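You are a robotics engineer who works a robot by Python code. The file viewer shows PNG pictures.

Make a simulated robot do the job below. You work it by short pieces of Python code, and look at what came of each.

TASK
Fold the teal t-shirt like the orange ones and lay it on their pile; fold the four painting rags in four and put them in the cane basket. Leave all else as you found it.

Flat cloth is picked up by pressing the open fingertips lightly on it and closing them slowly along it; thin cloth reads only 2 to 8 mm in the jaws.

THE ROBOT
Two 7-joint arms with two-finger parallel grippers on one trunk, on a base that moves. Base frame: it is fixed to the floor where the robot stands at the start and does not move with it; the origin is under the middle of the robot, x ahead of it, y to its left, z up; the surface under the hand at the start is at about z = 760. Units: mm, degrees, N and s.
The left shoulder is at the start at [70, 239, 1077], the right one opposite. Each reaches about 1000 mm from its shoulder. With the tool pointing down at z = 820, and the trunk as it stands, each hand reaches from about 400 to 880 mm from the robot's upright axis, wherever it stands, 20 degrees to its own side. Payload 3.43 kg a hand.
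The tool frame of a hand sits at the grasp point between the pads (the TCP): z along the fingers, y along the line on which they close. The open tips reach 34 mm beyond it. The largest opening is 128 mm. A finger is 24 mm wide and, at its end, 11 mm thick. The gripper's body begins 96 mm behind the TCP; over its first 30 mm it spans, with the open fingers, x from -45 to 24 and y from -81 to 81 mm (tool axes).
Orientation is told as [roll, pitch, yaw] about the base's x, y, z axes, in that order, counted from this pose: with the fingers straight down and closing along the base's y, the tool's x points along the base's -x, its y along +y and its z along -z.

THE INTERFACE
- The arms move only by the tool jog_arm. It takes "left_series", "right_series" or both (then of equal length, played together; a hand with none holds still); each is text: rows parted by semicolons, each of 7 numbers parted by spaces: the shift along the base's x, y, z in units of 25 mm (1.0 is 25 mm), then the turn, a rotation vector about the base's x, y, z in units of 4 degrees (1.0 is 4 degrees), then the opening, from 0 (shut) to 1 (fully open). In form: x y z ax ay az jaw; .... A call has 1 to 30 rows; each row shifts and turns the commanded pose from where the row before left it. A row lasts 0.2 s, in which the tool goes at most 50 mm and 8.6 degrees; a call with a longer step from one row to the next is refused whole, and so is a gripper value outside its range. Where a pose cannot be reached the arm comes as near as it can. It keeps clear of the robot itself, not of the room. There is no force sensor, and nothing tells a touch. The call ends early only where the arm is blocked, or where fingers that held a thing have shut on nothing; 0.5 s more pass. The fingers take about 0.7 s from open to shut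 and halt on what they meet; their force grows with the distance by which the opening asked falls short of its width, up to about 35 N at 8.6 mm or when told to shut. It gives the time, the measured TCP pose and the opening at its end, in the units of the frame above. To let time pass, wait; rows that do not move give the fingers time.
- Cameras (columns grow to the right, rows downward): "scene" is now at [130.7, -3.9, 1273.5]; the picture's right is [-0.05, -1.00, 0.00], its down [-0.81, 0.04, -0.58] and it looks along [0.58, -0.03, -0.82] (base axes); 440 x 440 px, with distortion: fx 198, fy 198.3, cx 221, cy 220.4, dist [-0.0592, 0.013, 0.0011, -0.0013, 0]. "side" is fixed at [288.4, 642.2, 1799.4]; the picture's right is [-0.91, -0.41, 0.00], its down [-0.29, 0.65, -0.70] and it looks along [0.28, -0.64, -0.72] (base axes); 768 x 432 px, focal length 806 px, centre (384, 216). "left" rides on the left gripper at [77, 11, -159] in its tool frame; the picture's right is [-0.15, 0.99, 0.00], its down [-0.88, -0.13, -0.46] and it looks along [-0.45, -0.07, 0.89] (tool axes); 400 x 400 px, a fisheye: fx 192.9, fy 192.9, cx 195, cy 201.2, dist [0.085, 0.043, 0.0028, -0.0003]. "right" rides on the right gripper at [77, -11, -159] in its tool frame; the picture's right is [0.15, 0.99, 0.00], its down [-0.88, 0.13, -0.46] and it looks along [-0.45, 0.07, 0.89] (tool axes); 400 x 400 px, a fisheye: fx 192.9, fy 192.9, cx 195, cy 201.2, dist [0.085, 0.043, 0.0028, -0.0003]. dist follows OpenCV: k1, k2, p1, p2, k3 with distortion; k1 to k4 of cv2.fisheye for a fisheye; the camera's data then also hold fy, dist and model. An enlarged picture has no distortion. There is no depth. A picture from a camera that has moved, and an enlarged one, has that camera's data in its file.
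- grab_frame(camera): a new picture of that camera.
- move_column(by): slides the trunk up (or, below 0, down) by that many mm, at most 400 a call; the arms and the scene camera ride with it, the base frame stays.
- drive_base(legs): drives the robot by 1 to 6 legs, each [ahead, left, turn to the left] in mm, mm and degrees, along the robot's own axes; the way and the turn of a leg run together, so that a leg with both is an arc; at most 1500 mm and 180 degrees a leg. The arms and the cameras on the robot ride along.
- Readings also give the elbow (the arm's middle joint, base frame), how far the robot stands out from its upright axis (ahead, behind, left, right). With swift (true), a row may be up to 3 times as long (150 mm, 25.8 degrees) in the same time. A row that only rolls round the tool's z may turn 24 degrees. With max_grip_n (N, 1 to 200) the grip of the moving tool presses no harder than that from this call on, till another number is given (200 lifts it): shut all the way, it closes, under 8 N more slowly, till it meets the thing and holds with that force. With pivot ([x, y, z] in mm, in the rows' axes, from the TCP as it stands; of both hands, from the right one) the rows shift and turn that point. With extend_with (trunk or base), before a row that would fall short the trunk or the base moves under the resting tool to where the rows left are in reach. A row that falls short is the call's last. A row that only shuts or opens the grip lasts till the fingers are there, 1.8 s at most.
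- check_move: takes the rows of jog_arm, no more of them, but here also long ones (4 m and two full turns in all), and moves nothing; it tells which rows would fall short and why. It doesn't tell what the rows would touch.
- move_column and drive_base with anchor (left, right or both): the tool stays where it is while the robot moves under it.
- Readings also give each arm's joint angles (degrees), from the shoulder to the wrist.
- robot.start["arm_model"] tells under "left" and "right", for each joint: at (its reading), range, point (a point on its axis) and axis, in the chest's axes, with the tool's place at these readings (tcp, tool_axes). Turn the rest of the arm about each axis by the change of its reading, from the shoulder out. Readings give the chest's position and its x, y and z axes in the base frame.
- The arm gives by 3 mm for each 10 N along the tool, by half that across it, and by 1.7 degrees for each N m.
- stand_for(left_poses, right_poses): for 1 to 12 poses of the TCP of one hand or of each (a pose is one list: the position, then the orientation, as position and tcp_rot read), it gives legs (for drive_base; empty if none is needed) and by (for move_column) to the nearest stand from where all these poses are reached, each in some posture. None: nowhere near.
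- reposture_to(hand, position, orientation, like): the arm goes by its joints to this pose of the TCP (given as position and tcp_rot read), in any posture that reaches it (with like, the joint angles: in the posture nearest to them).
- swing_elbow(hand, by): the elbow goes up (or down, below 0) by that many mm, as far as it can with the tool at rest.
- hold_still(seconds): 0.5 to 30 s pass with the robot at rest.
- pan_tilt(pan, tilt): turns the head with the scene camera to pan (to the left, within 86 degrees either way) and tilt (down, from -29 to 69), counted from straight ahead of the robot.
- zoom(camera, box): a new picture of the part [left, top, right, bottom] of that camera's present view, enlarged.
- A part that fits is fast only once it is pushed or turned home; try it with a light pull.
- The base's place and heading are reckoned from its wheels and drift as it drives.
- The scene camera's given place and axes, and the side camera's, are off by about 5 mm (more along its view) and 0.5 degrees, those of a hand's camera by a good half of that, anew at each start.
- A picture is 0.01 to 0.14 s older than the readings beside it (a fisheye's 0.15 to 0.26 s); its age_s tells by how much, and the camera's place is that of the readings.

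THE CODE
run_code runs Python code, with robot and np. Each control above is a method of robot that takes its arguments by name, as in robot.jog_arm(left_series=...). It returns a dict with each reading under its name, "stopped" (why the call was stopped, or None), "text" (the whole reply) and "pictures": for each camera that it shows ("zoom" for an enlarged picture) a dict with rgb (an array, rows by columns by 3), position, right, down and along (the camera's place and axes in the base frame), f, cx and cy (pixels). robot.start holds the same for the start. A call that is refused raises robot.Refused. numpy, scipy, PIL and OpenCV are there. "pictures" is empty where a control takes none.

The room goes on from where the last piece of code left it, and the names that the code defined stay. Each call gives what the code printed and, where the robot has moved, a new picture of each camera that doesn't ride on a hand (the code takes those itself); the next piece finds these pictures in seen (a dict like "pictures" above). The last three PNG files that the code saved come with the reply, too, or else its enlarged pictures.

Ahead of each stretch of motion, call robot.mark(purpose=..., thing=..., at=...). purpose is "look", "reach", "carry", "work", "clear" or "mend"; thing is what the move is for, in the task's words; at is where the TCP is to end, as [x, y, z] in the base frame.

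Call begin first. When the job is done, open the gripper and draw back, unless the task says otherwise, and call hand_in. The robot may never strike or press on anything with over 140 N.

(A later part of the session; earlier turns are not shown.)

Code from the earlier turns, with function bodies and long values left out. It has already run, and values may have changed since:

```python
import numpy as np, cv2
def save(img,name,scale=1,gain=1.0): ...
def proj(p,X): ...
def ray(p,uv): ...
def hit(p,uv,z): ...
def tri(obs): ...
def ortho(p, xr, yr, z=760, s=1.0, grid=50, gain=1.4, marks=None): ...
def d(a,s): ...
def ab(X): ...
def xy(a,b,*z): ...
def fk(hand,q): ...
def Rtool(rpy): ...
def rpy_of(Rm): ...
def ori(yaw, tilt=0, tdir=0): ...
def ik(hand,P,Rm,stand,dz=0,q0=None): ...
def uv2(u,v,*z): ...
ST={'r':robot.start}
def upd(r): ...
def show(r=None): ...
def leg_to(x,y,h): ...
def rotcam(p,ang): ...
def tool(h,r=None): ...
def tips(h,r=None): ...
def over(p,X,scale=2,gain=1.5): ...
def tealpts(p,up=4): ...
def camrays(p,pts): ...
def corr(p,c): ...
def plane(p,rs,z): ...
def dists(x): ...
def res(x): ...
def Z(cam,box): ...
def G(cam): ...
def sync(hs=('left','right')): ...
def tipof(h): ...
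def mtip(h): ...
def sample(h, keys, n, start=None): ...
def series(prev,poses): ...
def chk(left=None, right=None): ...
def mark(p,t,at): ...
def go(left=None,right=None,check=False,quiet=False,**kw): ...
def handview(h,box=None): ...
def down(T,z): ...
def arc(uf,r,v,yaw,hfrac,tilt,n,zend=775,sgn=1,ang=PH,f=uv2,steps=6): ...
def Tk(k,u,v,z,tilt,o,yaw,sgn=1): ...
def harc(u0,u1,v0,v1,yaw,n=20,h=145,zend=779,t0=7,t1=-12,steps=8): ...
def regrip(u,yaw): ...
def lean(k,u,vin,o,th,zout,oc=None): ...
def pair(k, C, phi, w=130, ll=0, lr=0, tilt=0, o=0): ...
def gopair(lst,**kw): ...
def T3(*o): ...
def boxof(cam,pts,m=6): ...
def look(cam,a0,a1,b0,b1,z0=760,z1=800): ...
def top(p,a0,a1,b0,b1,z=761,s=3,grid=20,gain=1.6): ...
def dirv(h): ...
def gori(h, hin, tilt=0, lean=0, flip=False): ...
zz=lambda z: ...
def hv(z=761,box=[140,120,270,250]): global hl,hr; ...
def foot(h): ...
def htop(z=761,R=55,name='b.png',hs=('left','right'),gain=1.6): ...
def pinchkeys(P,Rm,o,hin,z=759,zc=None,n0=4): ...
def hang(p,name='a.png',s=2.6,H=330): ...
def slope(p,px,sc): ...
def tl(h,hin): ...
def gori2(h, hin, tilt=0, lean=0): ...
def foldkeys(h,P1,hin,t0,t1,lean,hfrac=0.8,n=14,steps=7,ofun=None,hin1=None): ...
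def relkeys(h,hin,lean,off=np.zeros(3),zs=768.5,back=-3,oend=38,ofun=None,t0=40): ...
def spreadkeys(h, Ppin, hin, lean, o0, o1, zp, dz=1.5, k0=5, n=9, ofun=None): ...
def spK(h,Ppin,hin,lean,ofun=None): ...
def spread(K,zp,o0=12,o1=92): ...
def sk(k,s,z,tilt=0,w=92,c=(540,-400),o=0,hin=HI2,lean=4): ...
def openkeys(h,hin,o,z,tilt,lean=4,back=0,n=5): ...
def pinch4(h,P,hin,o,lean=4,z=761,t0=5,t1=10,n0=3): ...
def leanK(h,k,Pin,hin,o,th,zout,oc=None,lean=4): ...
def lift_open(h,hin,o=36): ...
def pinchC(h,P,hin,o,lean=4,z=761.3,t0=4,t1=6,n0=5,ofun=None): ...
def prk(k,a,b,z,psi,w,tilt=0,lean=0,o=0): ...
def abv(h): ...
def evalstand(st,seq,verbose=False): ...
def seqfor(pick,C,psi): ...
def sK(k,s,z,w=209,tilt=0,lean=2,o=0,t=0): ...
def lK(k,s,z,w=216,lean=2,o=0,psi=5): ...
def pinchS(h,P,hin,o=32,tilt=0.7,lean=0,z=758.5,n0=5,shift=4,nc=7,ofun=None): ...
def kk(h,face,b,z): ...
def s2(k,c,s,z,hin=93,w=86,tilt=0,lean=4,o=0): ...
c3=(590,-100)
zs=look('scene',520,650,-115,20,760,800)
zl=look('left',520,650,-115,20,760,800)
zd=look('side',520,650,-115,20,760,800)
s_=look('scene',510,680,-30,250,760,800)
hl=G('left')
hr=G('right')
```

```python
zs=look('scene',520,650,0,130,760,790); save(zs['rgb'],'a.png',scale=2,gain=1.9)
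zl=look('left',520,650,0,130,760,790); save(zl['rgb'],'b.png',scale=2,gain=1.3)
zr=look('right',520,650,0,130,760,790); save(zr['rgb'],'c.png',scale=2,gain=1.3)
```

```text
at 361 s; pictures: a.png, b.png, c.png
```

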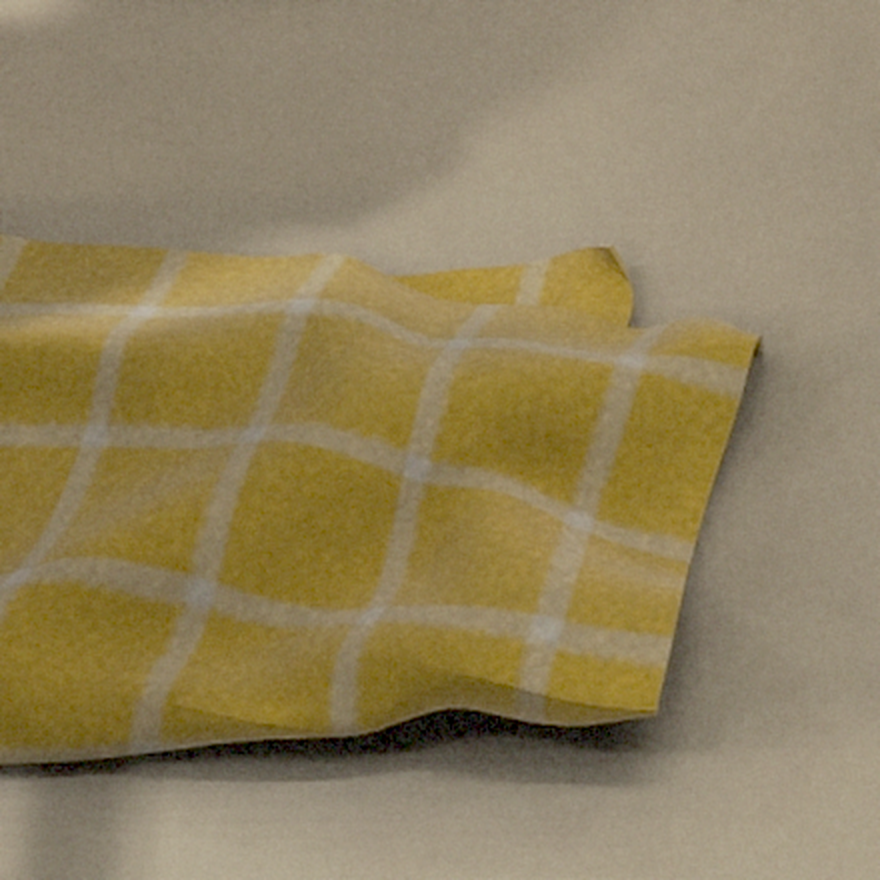

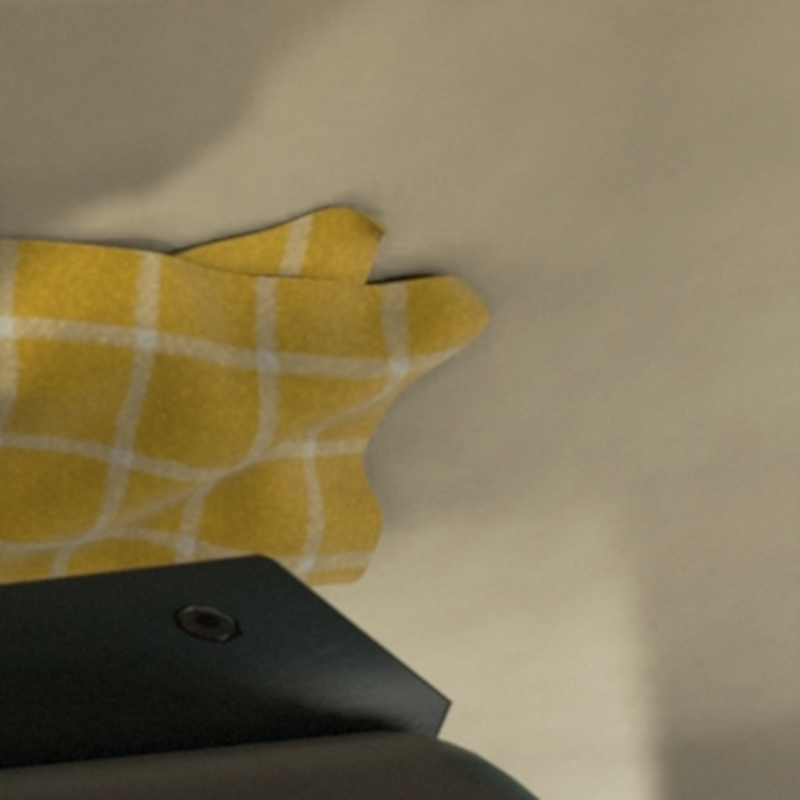

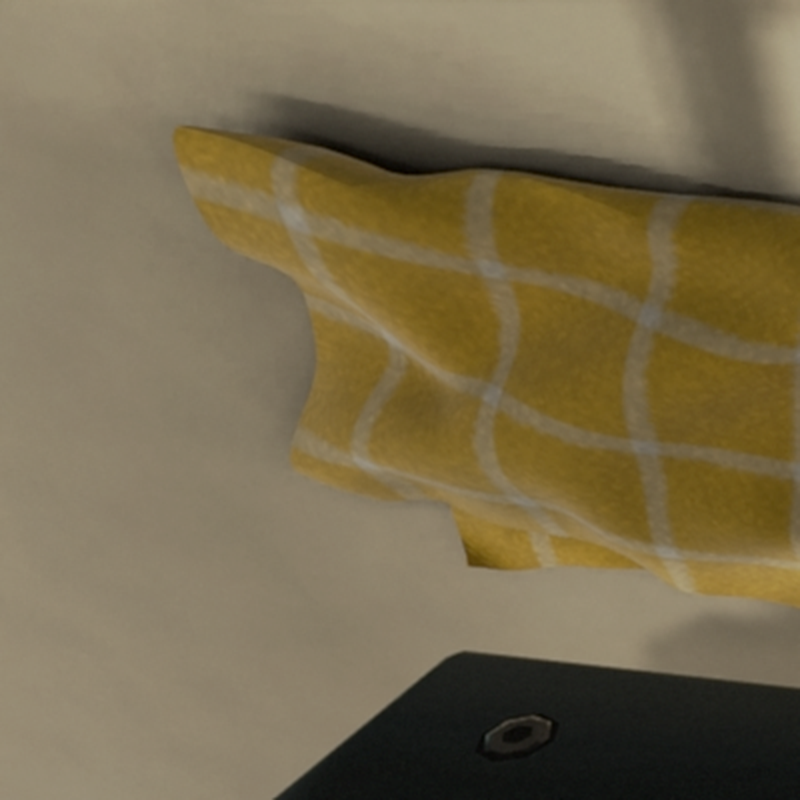

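```python
mark('work','yellow painting rag',xy(587,54,770))
def s3(k,b,z,a=589,hin=90,**kw): return s2(k,(a,b),0,z,hin=hin,**kw)
gopair([s3(2.5,228,815),s3(5.5,186,846),s3(8,142,846,a=588),s3(11,102,815,a=587),s3(13.5,72,788,a=586),s3(16,54,771,a=586,tilt=3)])
hv(764,box=[120,110,290,280]); htop(764,R=60)
s_=look('scene',510,670,0,170,760,800); save(s_['rgb'],'c.png',scale=2,gain=1.8)
```

```text
left tip(ab) [628.4  53.7 773.1] err [-0.5 -0.5  2.1] rot err 0.4 open 2.9 elb [ 504.  339. 1120.]
right tip(ab) [542.   53.1 771.7] err [-0.6 -1.2  0.7] rot err 0.4 open 3.1 elb [ 541. -293. 1102.]
at 365 s; pictures: scene, side, a.png, b.png, c.png
```

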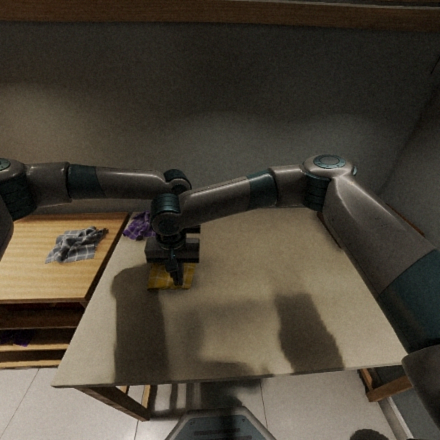

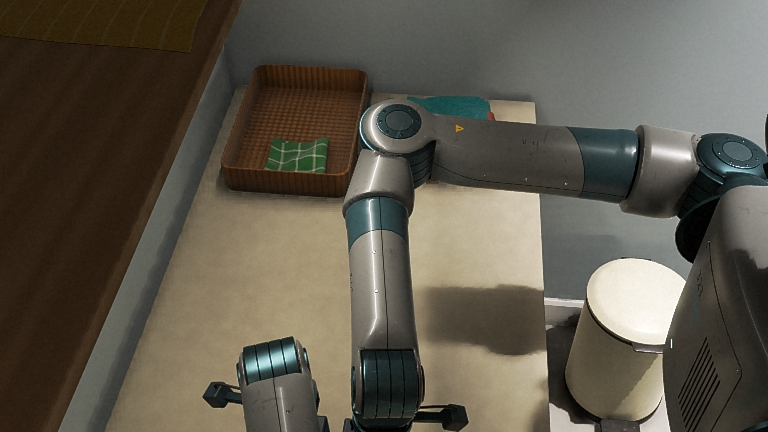

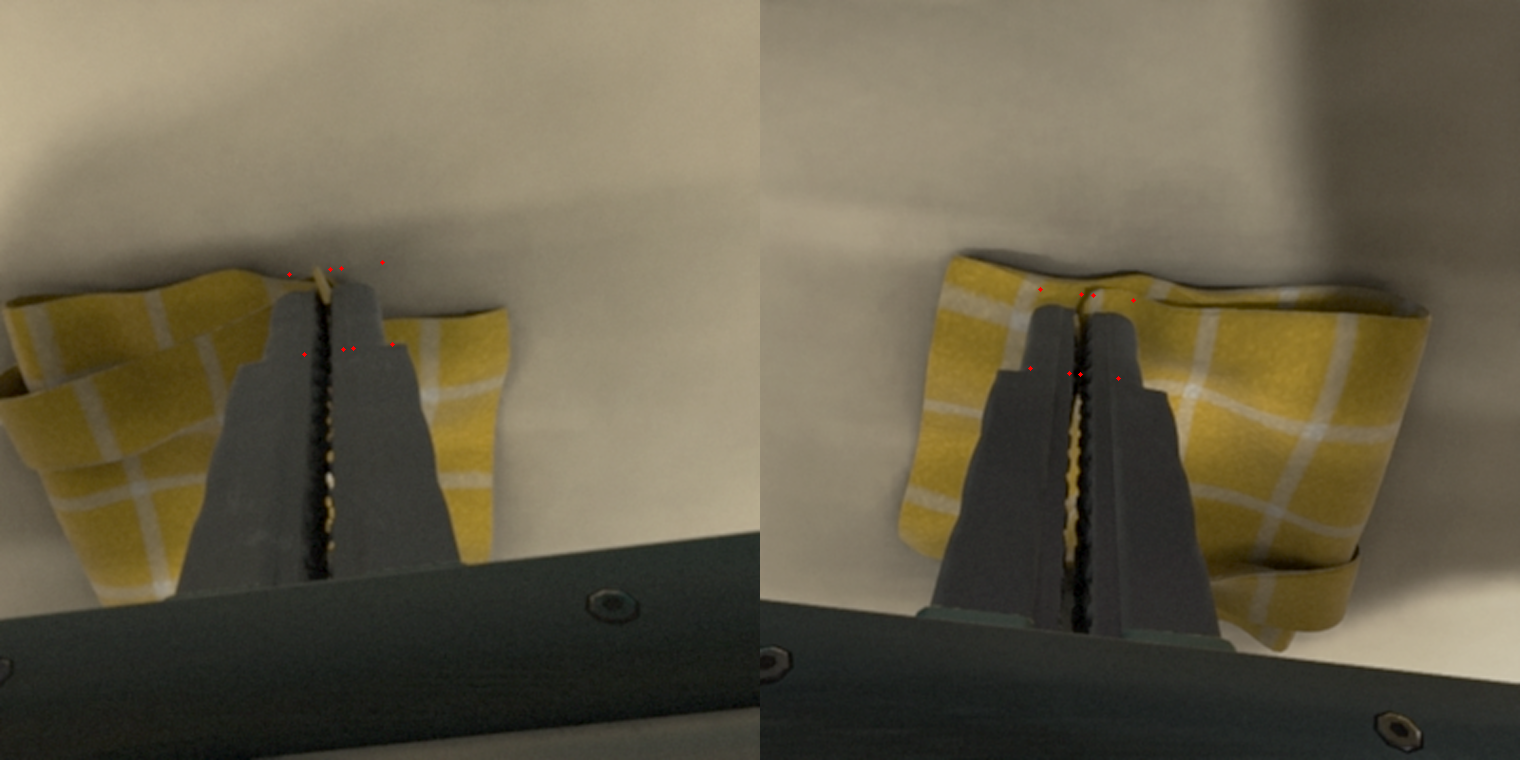

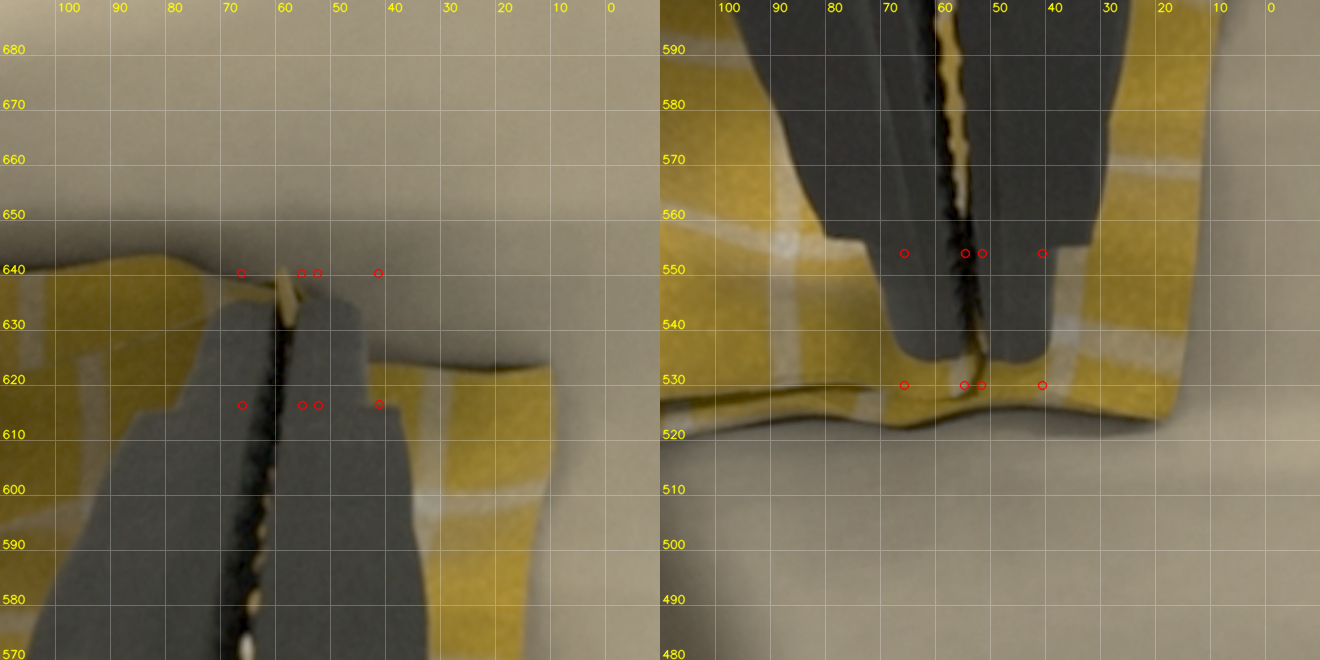

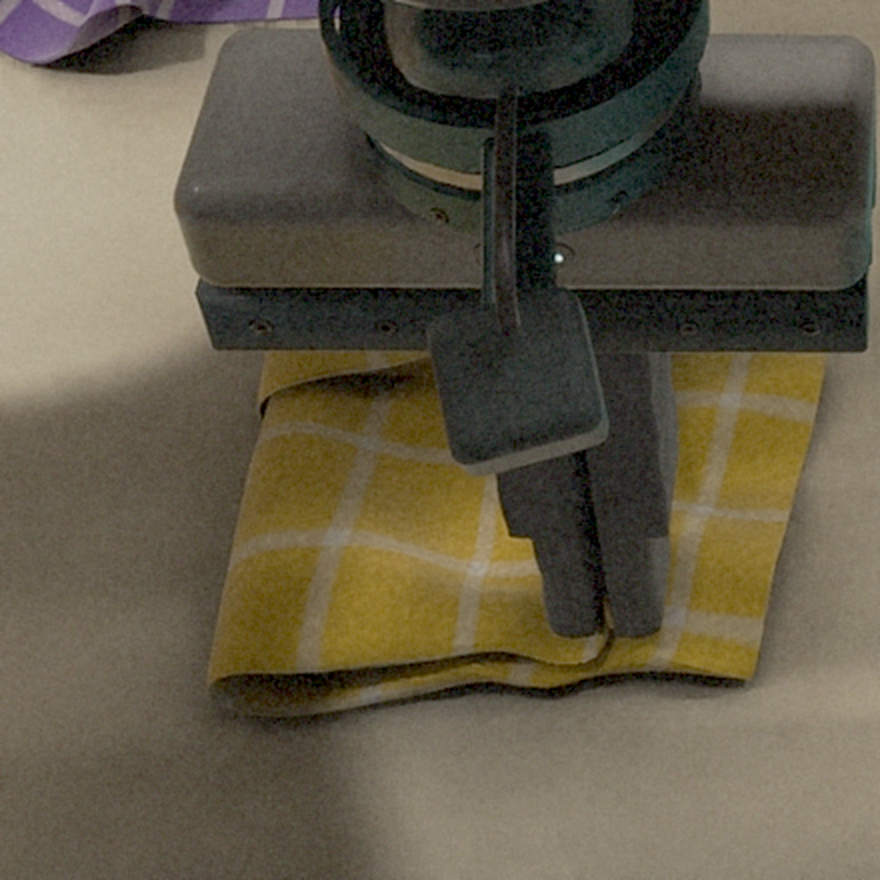

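```python
mark('clear','yellow painting rag',xy(586,10,800))
gopair([s3(2,46,773,a=586,tilt=3),s3(5,32,774,a=586,tilt=1,o=36,lean=3),s3(10,4,773,a=586,tilt=0,o=36,lean=3),s3(12,2,800,a=586,tilt=0,o=36,lean=3)])
hv(764,box=[90,110,310,290])
s_=look('scene',510,670,0,170,760,800); save(s_['rgb'],'c.png',scale=2,gain=1.8)
save(np.hstack([top(q,500,680,-20,170,z=766,s=3.2,grid=10) for q in(s_,hl,hr)]),'b.png')
```

```text
left tip(ab) [628.7   1.  799.6] err [ 0.1 -1.1 -0.4] rot err 0.2 open 35.8 elb [ 513.  310. 1131.]
right tip(ab) [542.2   1.1 800.1] err [-0.5 -1.1  0.1] rot err 0.2 open 35.6 elb [ 538. -334. 1123.]
at 368 s; pictures: scene, side, a.png, c.png, b.png
```

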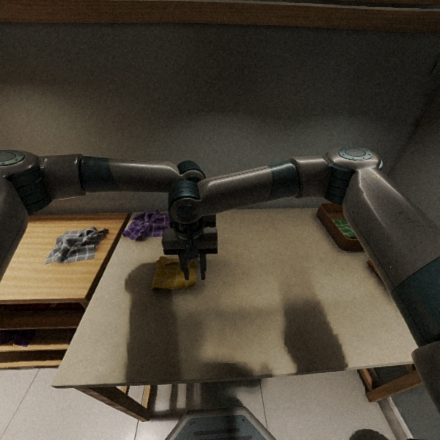

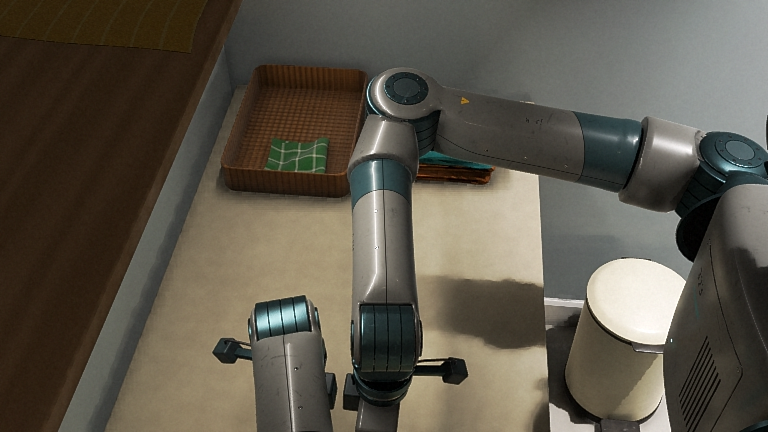

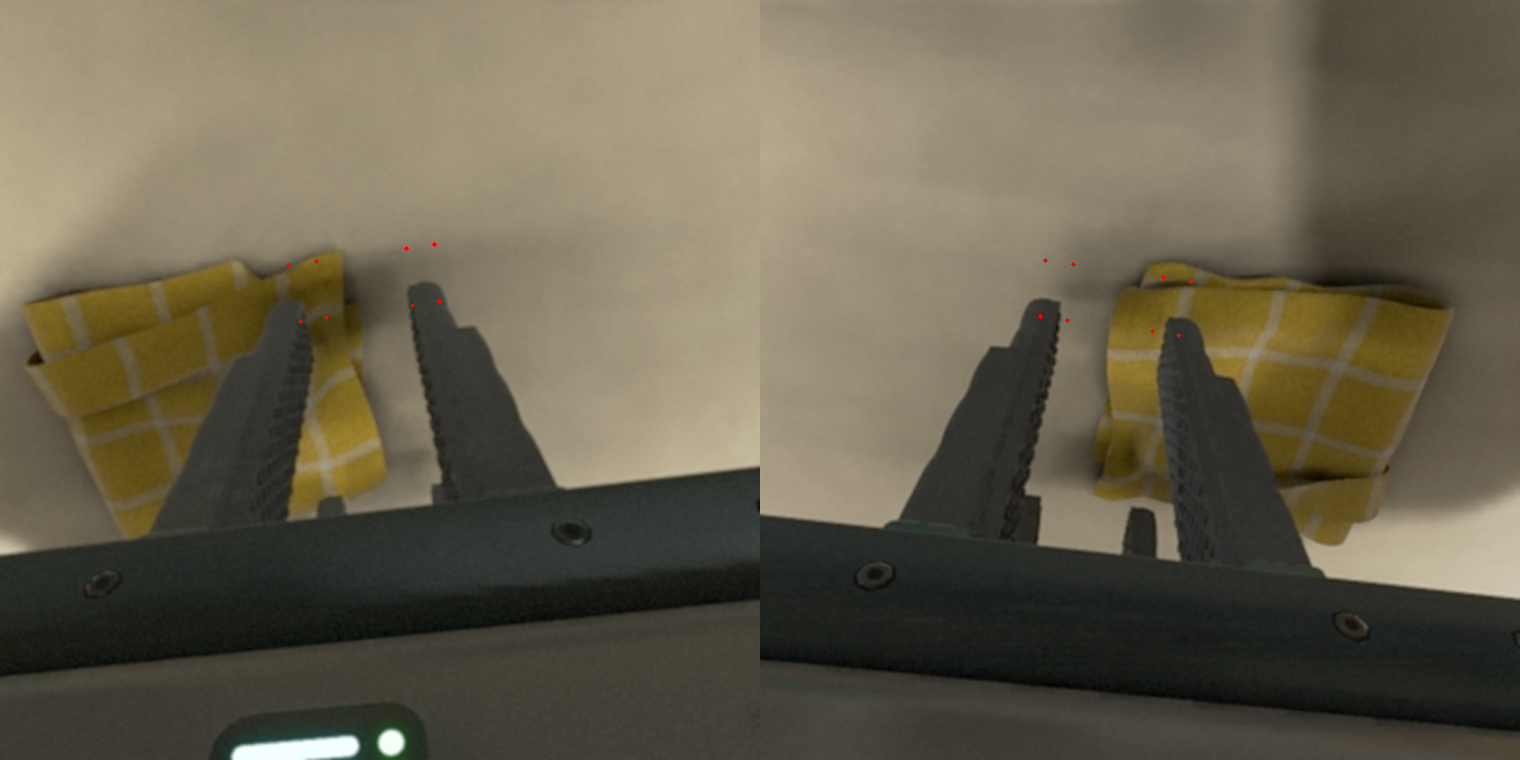

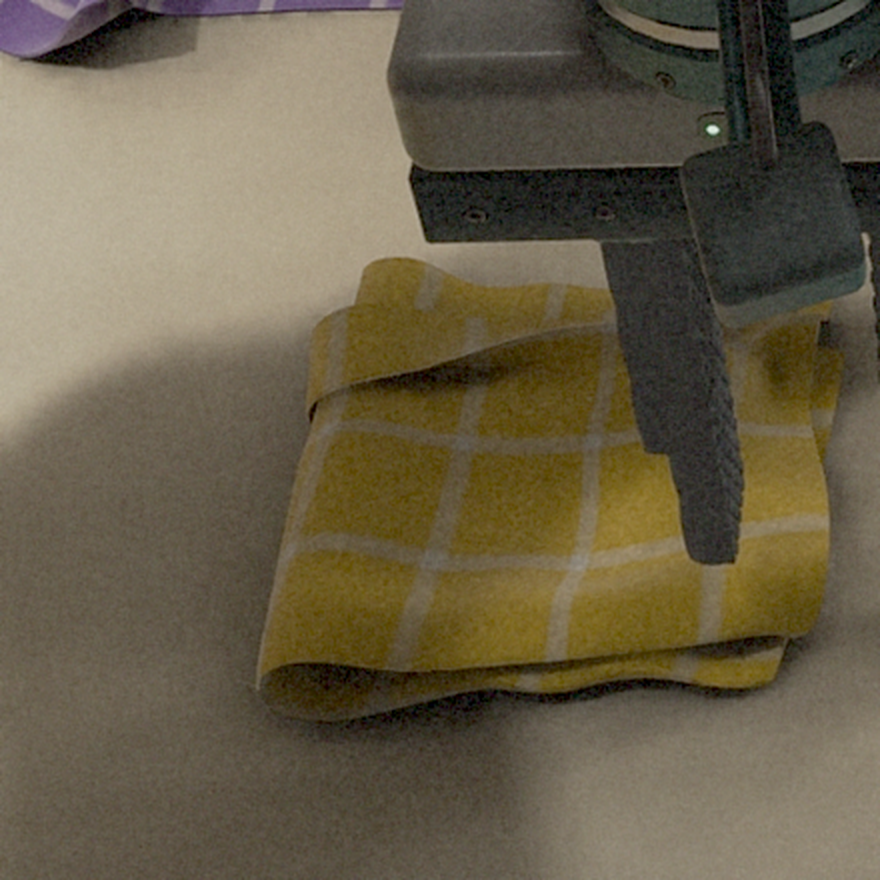

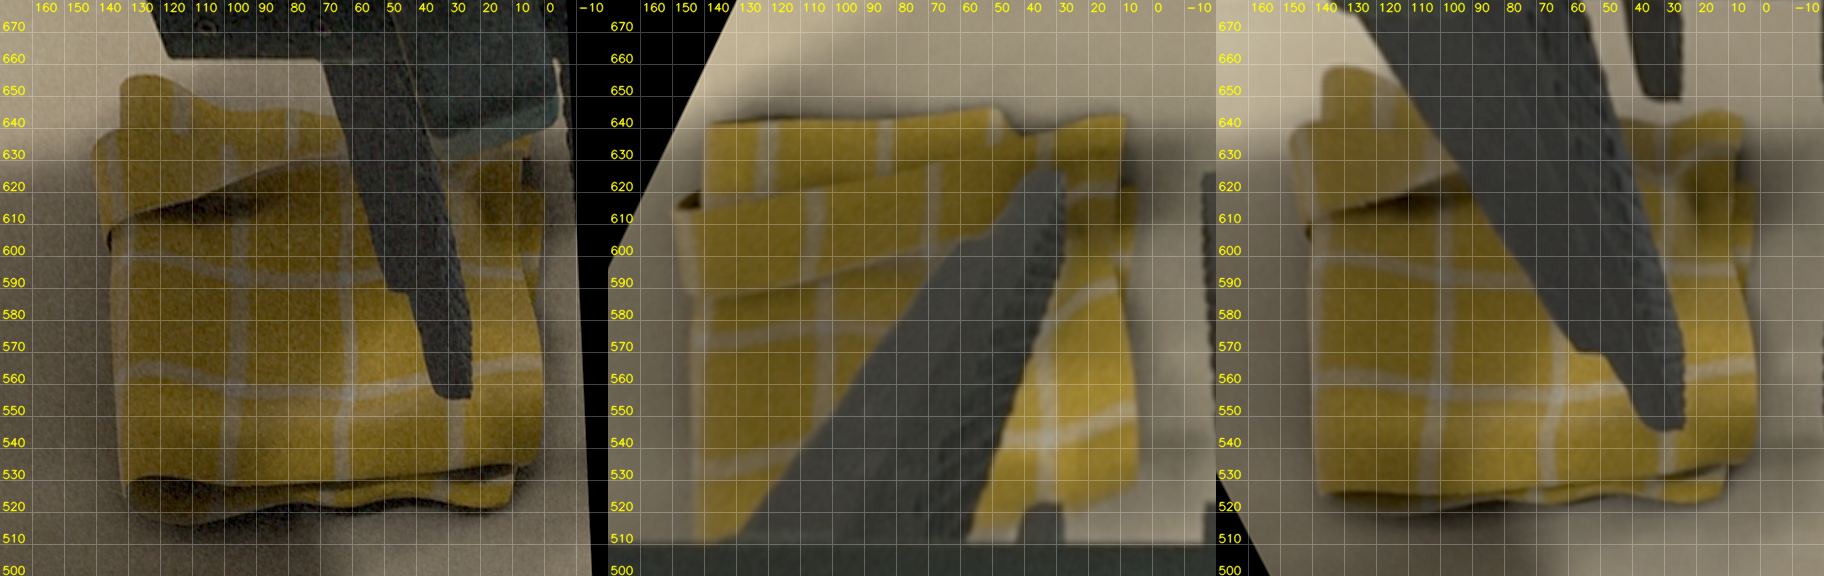

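```python
mark('reach','yellow painting rag',xy(578,118,795))
go(left=[(3,xy(665,45,830),None,32),(10,xy(715,250,890),gori('left',90,0,2),32)],
   right=[(4,xy(546,35,812),None,48),(10,xy(578,118,797),gori2('right',-90,4,0),48)])
hv(764,box=[110,110,290,280]); htop(765,R=60,hs=('right',))
```

```text
left tip(ab) [714.5 249.9 890.5] err [-0.5 -0.2  0.5] rot err 0.3 open 32.8 elb [ 441.  441. 1157.]
right tip(ab) [576.9 117.1 797.1] err [-0.8 -1.2  0.1] rot err 0.2 open 47.6 elb [ 530. -198. 1113.]
at 371 s; pictures: scene, side, a.png, b.png
```

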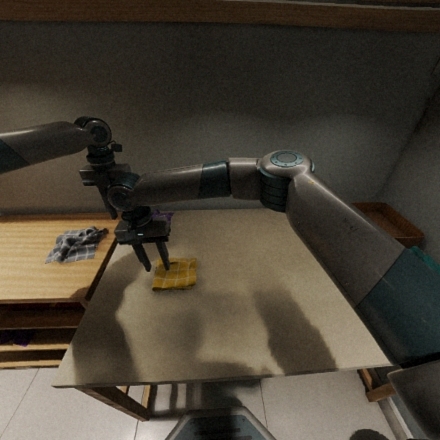

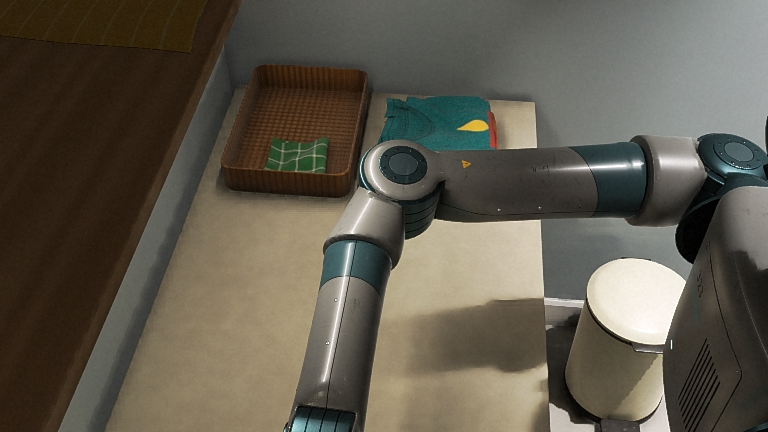

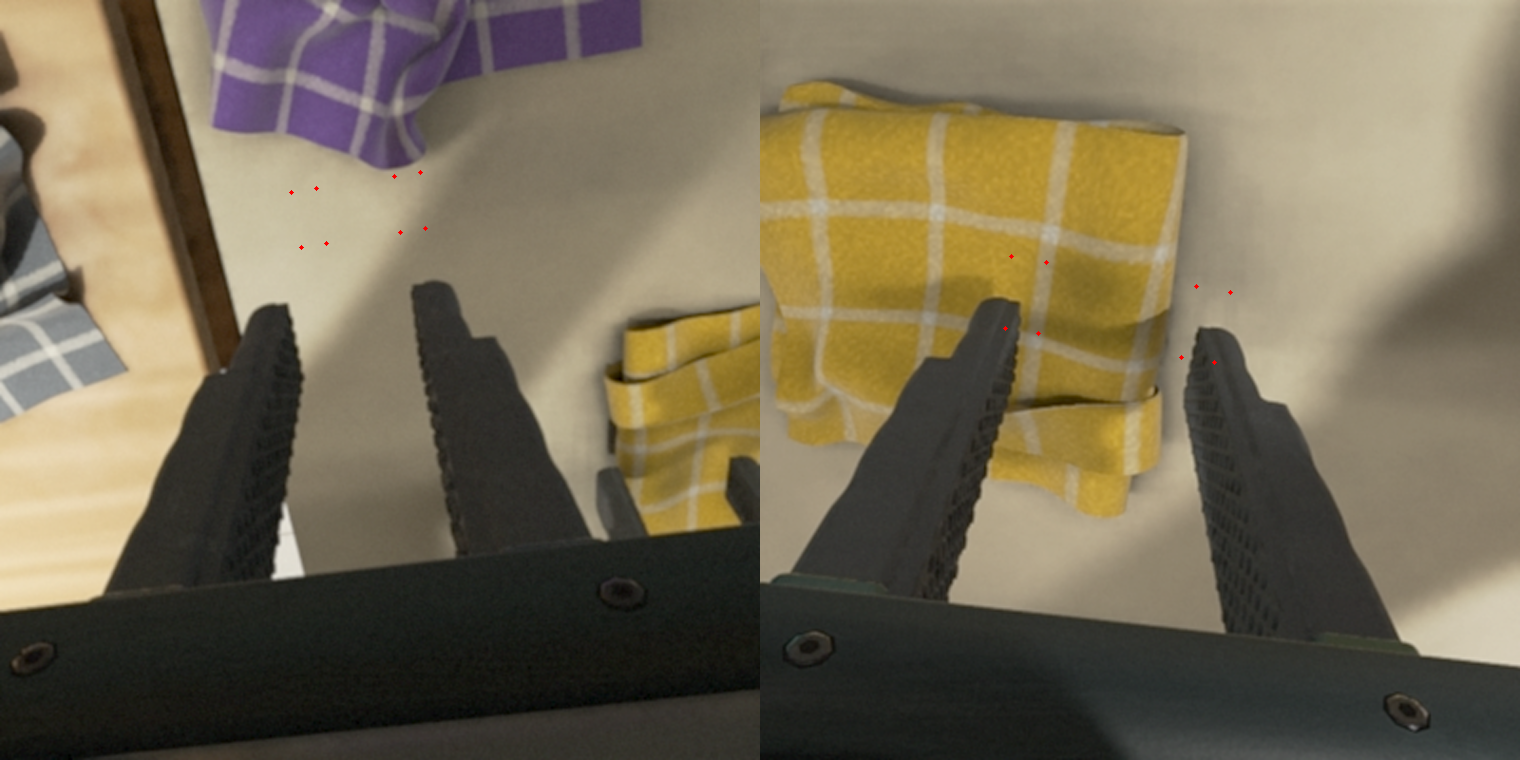

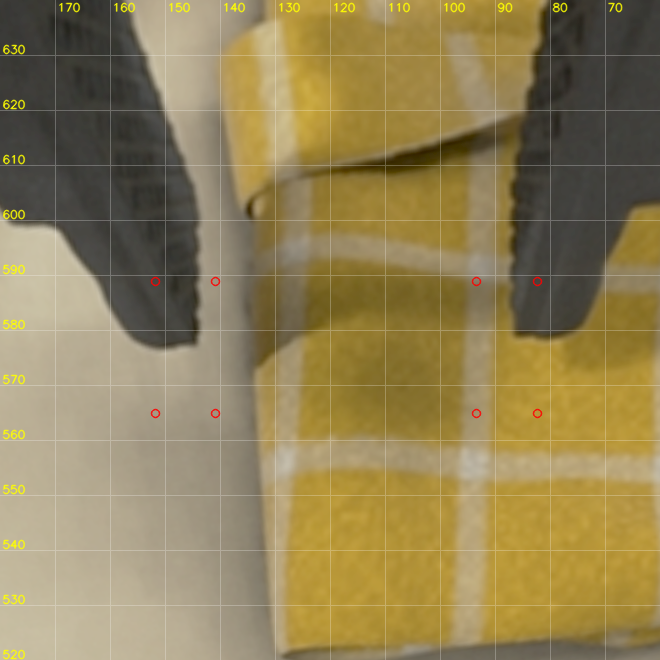

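```python
mark('reach','yellow painting rag',xy(582,98,761))
r=go(right=pinchC('right',xy(582,116),-87,48,lean=0,n0=4,z=761.0))
if r['right_opening']>1.5:
    mark('carry','yellow painting rag',xy(583,50,895))
    go(right=[(3,xy(583,92,800),None,0),(8,xy(585,45,895),gori2('right',-80,10,0),0)])
hv(764,box=[110,100,290,280])
s_=look('scene',510,660,-10,110,760,900); save(s_['rgb'],'c.png',scale=2,gain=1.8)
```

```text
right tip(ab) [581.5  97.8 762.8] err [-1.6  0.2  1.3] rot err 0.2 open 8.2 elb [ 533. -208. 1092.]
right tip(ab) [584.   44.9 896. ] err [-0.9 -0.4  1. ] rot err 0.2 open 4.0 elb [ 526. -246. 1178.]
at 377 s; pictures: scene, side, a.png, c.png
```

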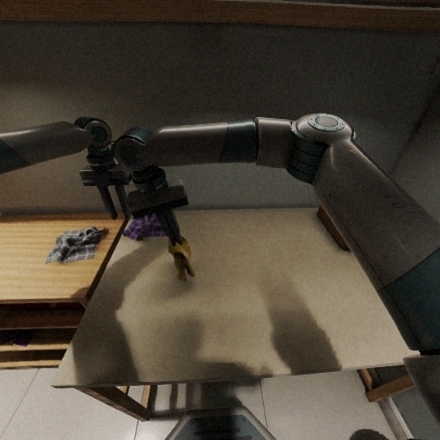

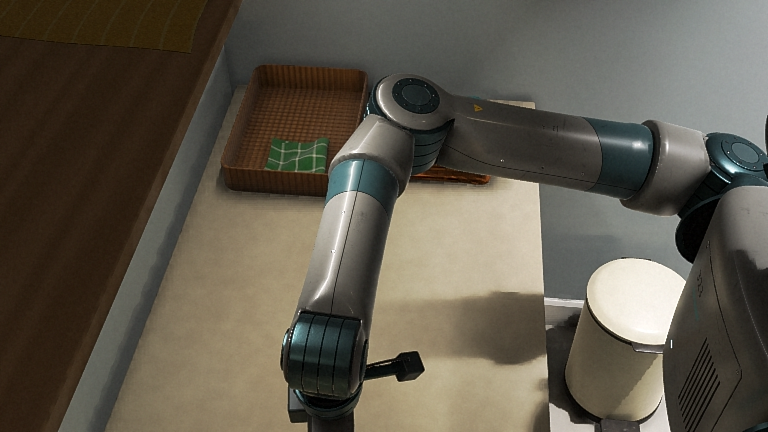

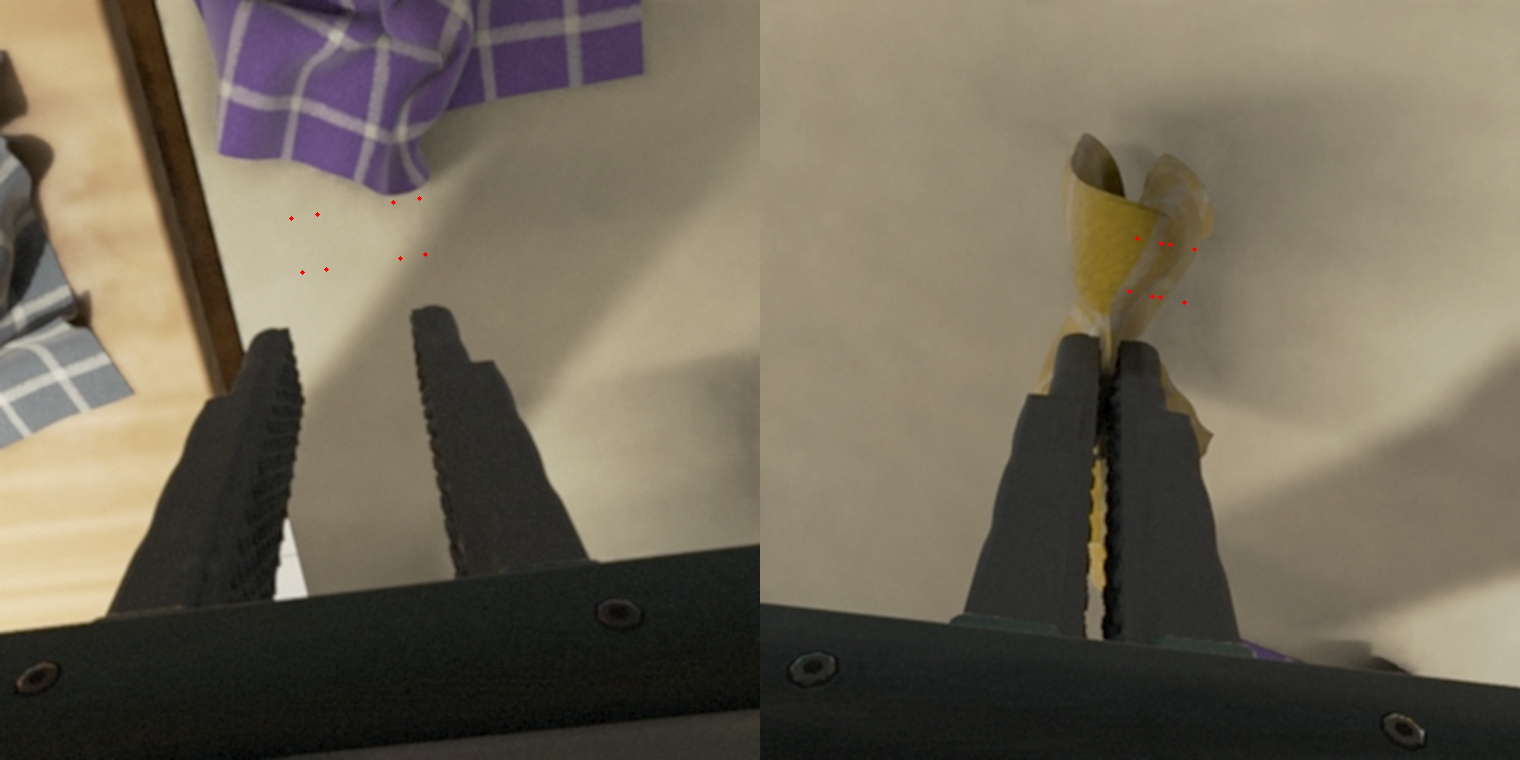

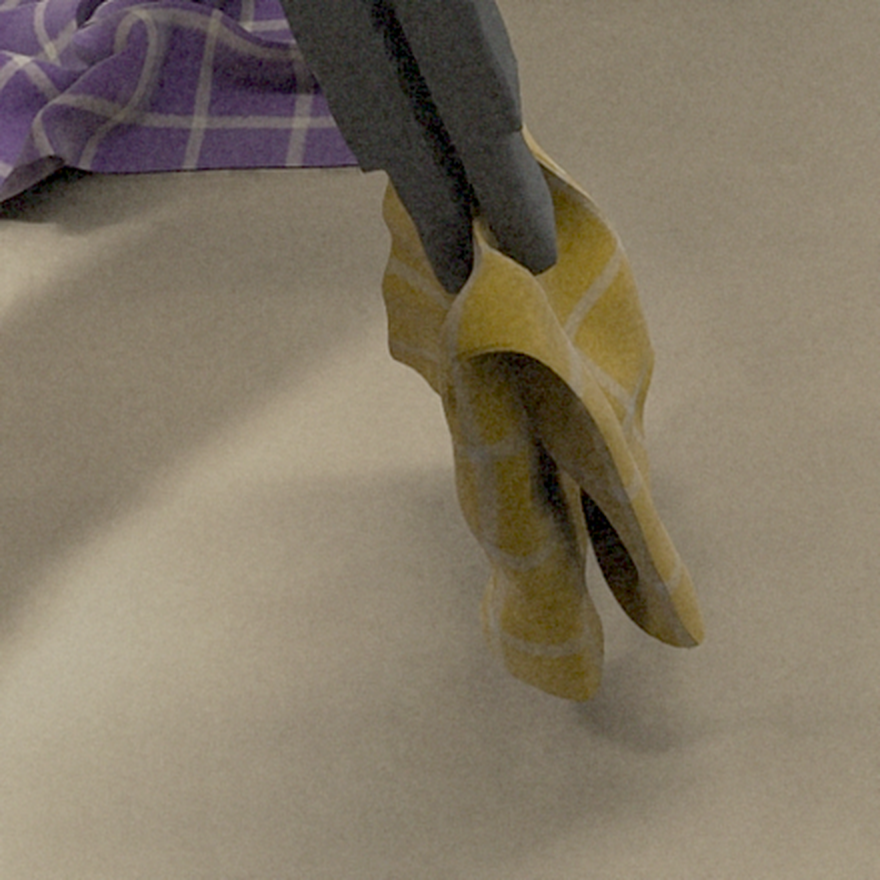

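```python
zl=look('left',520,660,0,80,770,900); save(zl['rgb'],'a.png',scale=2,gain=1.4)
zd=look('side',520,660,0,80,770,900); save(zd['rgb'],'b.png',scale=1.2,gain=1.6)
print(T3((s_,(598,695),2),(hr,(1165-760,155),1.9)),T3((s_,(700,645),2),(hr,(1085-760,133),1.9)))
```

```text
(array([537. ,  29.1, 785.2]), array([2.8, 2.8])) (array([537.3,   1.1, 804.7]), array([1.9, 1.9]))
at 378 s; pictures: a.png, b.png
```

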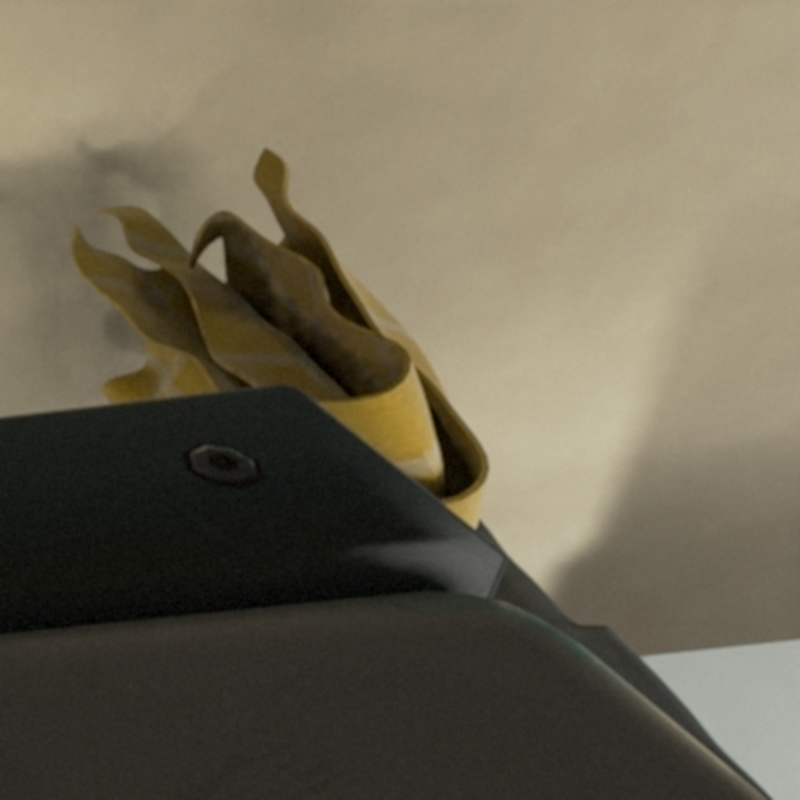

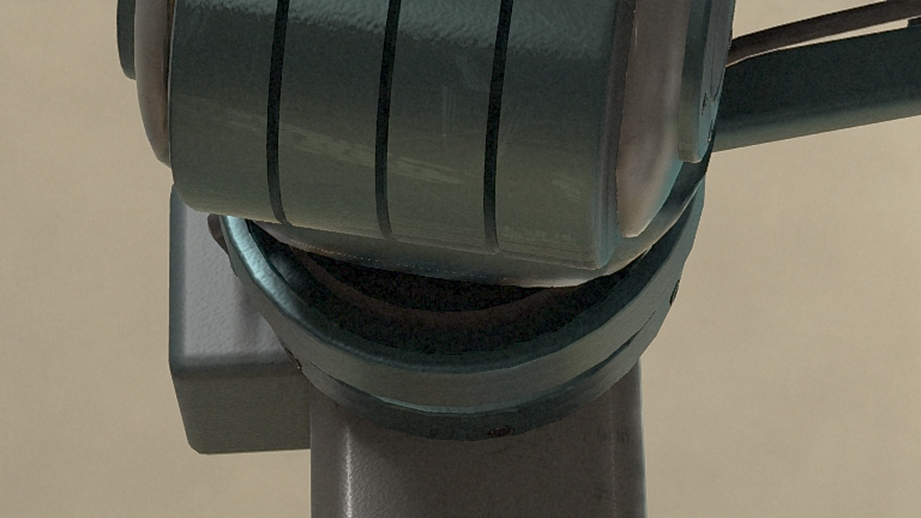

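```python
def bk(k,a,b,z,hin=0,tilt=20,lean=-3,o=0): return (k,xy(a,b,z),gori2('right',hin,tilt,lean),o)
print(gori2('right',0,20,-3)[:,2]@dirv(0),gori2('right',0,20,-3)[:,2]@dirv(90))
ks=[bk(6,600,-200,945,-62,12,0),bk(13,690,-520,965,-25,16,-2),bk(19,830,-745,950,-2,22),bk(22,848,-757,892,0,22)]
S=go(right=ks,check=True)
for st in [(40,-55,1),(60,-130,1),(60,-140,8),(65,-150,-5)]:
    q=np.array(ST['r']['right_joint angles'],float); out=[]
    for k in ks+[bk(0,775,-757,848),bk(0,722,-757,777)]:
        q,e,pts=ik('right',k[1]-34*k[2][:,2],k[2],[*xy(st[0],st[1])[:2],st[2]+18.3],0,q); out.append('%d q4=%d elb b=%d'%(e,q[3],ab(pts[3])[1]))
    print(st,out)
```

```text
0.3415514166060052 -0.052335956242943765
rows 25
right hand would fall short: row 23, 24 (row 23: the arm is stretched; short by 10.0 mm and 0.0 degrees; no clear posture reaches the last pose from here; it does with the base 100.0 mm ahead and 0.0 to the left; it does with the tool turned by [9.0, -29.0, 1.0] degrees about the base axes; with extend_with the robot looks for a place from which the rows are in reach)
(40, -55, 1) ['0 q4=109 elb b=-476', '0 q4=96 elb b=-650', '0 q4=25 elb b=-578', '6 q4=9 elb b=-542', '35 q4=5 elb b=-548', '67 q4=5 elb b=-565']
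(60, -130, 1) ['0 q4=107 elb b=-485', '0 q4=104 elb b=-708', '0 q4=57 elb b=-704', '0 q4=51 elb b=-696', '0 q4=71 elb b=-745', '0 q4=82 elb b=-769']
(60, -140, 8) ['0 q4=112 elb b=-488', '0 q4=109 elb b=-719', '0 q4=65 elb b=-724', '0 q4=60 elb b=-719', '0 q4=77 elb b=-758', '0 q4=88 elb b=-778']
(65, -150, -5) ['0 q4=101 elb b=-483', '0 q4=101 elb b=-713', '0 q4=55 elb b=-714', '0 q4=49 elb b=-705', '0 q4=70 elb b=-759', '0 q4=82 elb b=-786']
at 378 s; pictures: scene, side
```

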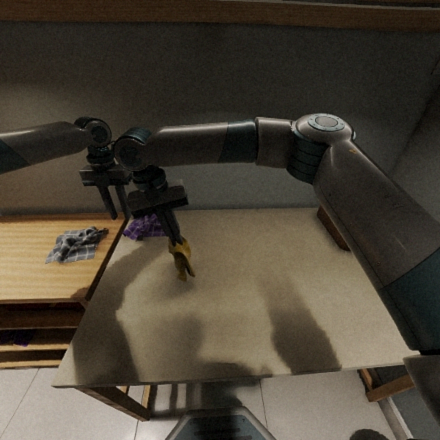

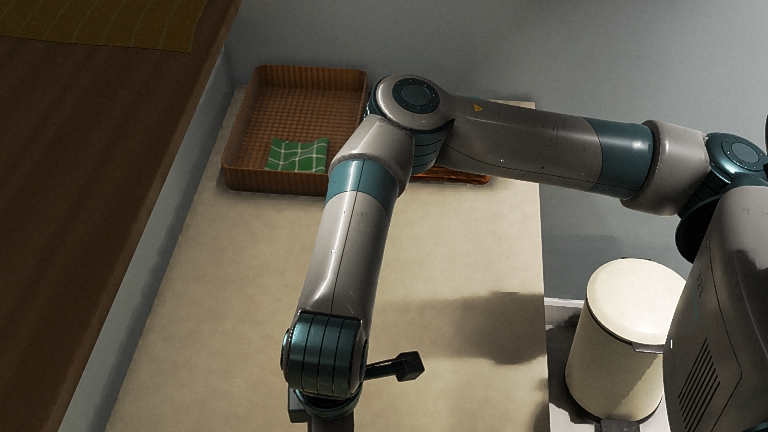

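```python
mark('carry','yellow painting rag',xy(722,-757,777))
r=upd(robot.drive_base(legs=[leg_to(*xy(68,-90)[:2],21)])); sync(); show()
ks=[bk(6,625,-240,945,-58,12,0),bk(12,700,-520,965,-25,16,-2),bk(18,825,-740,950,-2,22),bk(21,845,-755,905,0,22)]
go(right=ks)
sd=look('side',640,880,-840,-520,760,900); save(sd['rgb'],'b.png',1.3,1.5)
hr=Z('right',[60,40,340,300]); save(hr['rgb'],'a.png',2,1.4)
s_=look('scene',640,880,-840,-520,760,900); save(s_['rgb'],'c.png',2,1.9)
```

```text
left [623.3, 453.8, 923.7] [0.2, -2.2, -160.1] open 32.8 q [105.0, 40.3, -101.3, 82.1, 102.7, -91.4, -140.1] elb(ab) [ 453.  418. 1157.]
right [566.3, 220.9, 928.6] [-9.9, 0.0, 29.9] open 4.0 q [104.5, -1.4, -94.3, 86.8, 102.4, -95.9, 78.1] elb(ab) [ 559. -266. 1178.]
base [87.9, -64.6, 20.8] t 379.2 chest [96.8, -61.9, 1073.1]
rows 23
right tip(ab) [ 844.1 -754.7  905.4] err [-0.9 -0.   0.4] rot err 0.3 open 3.8 elb [ 414. -662. 1110.]
at 385 s; pictures: scene, side, b.png, a.png, c.png
```

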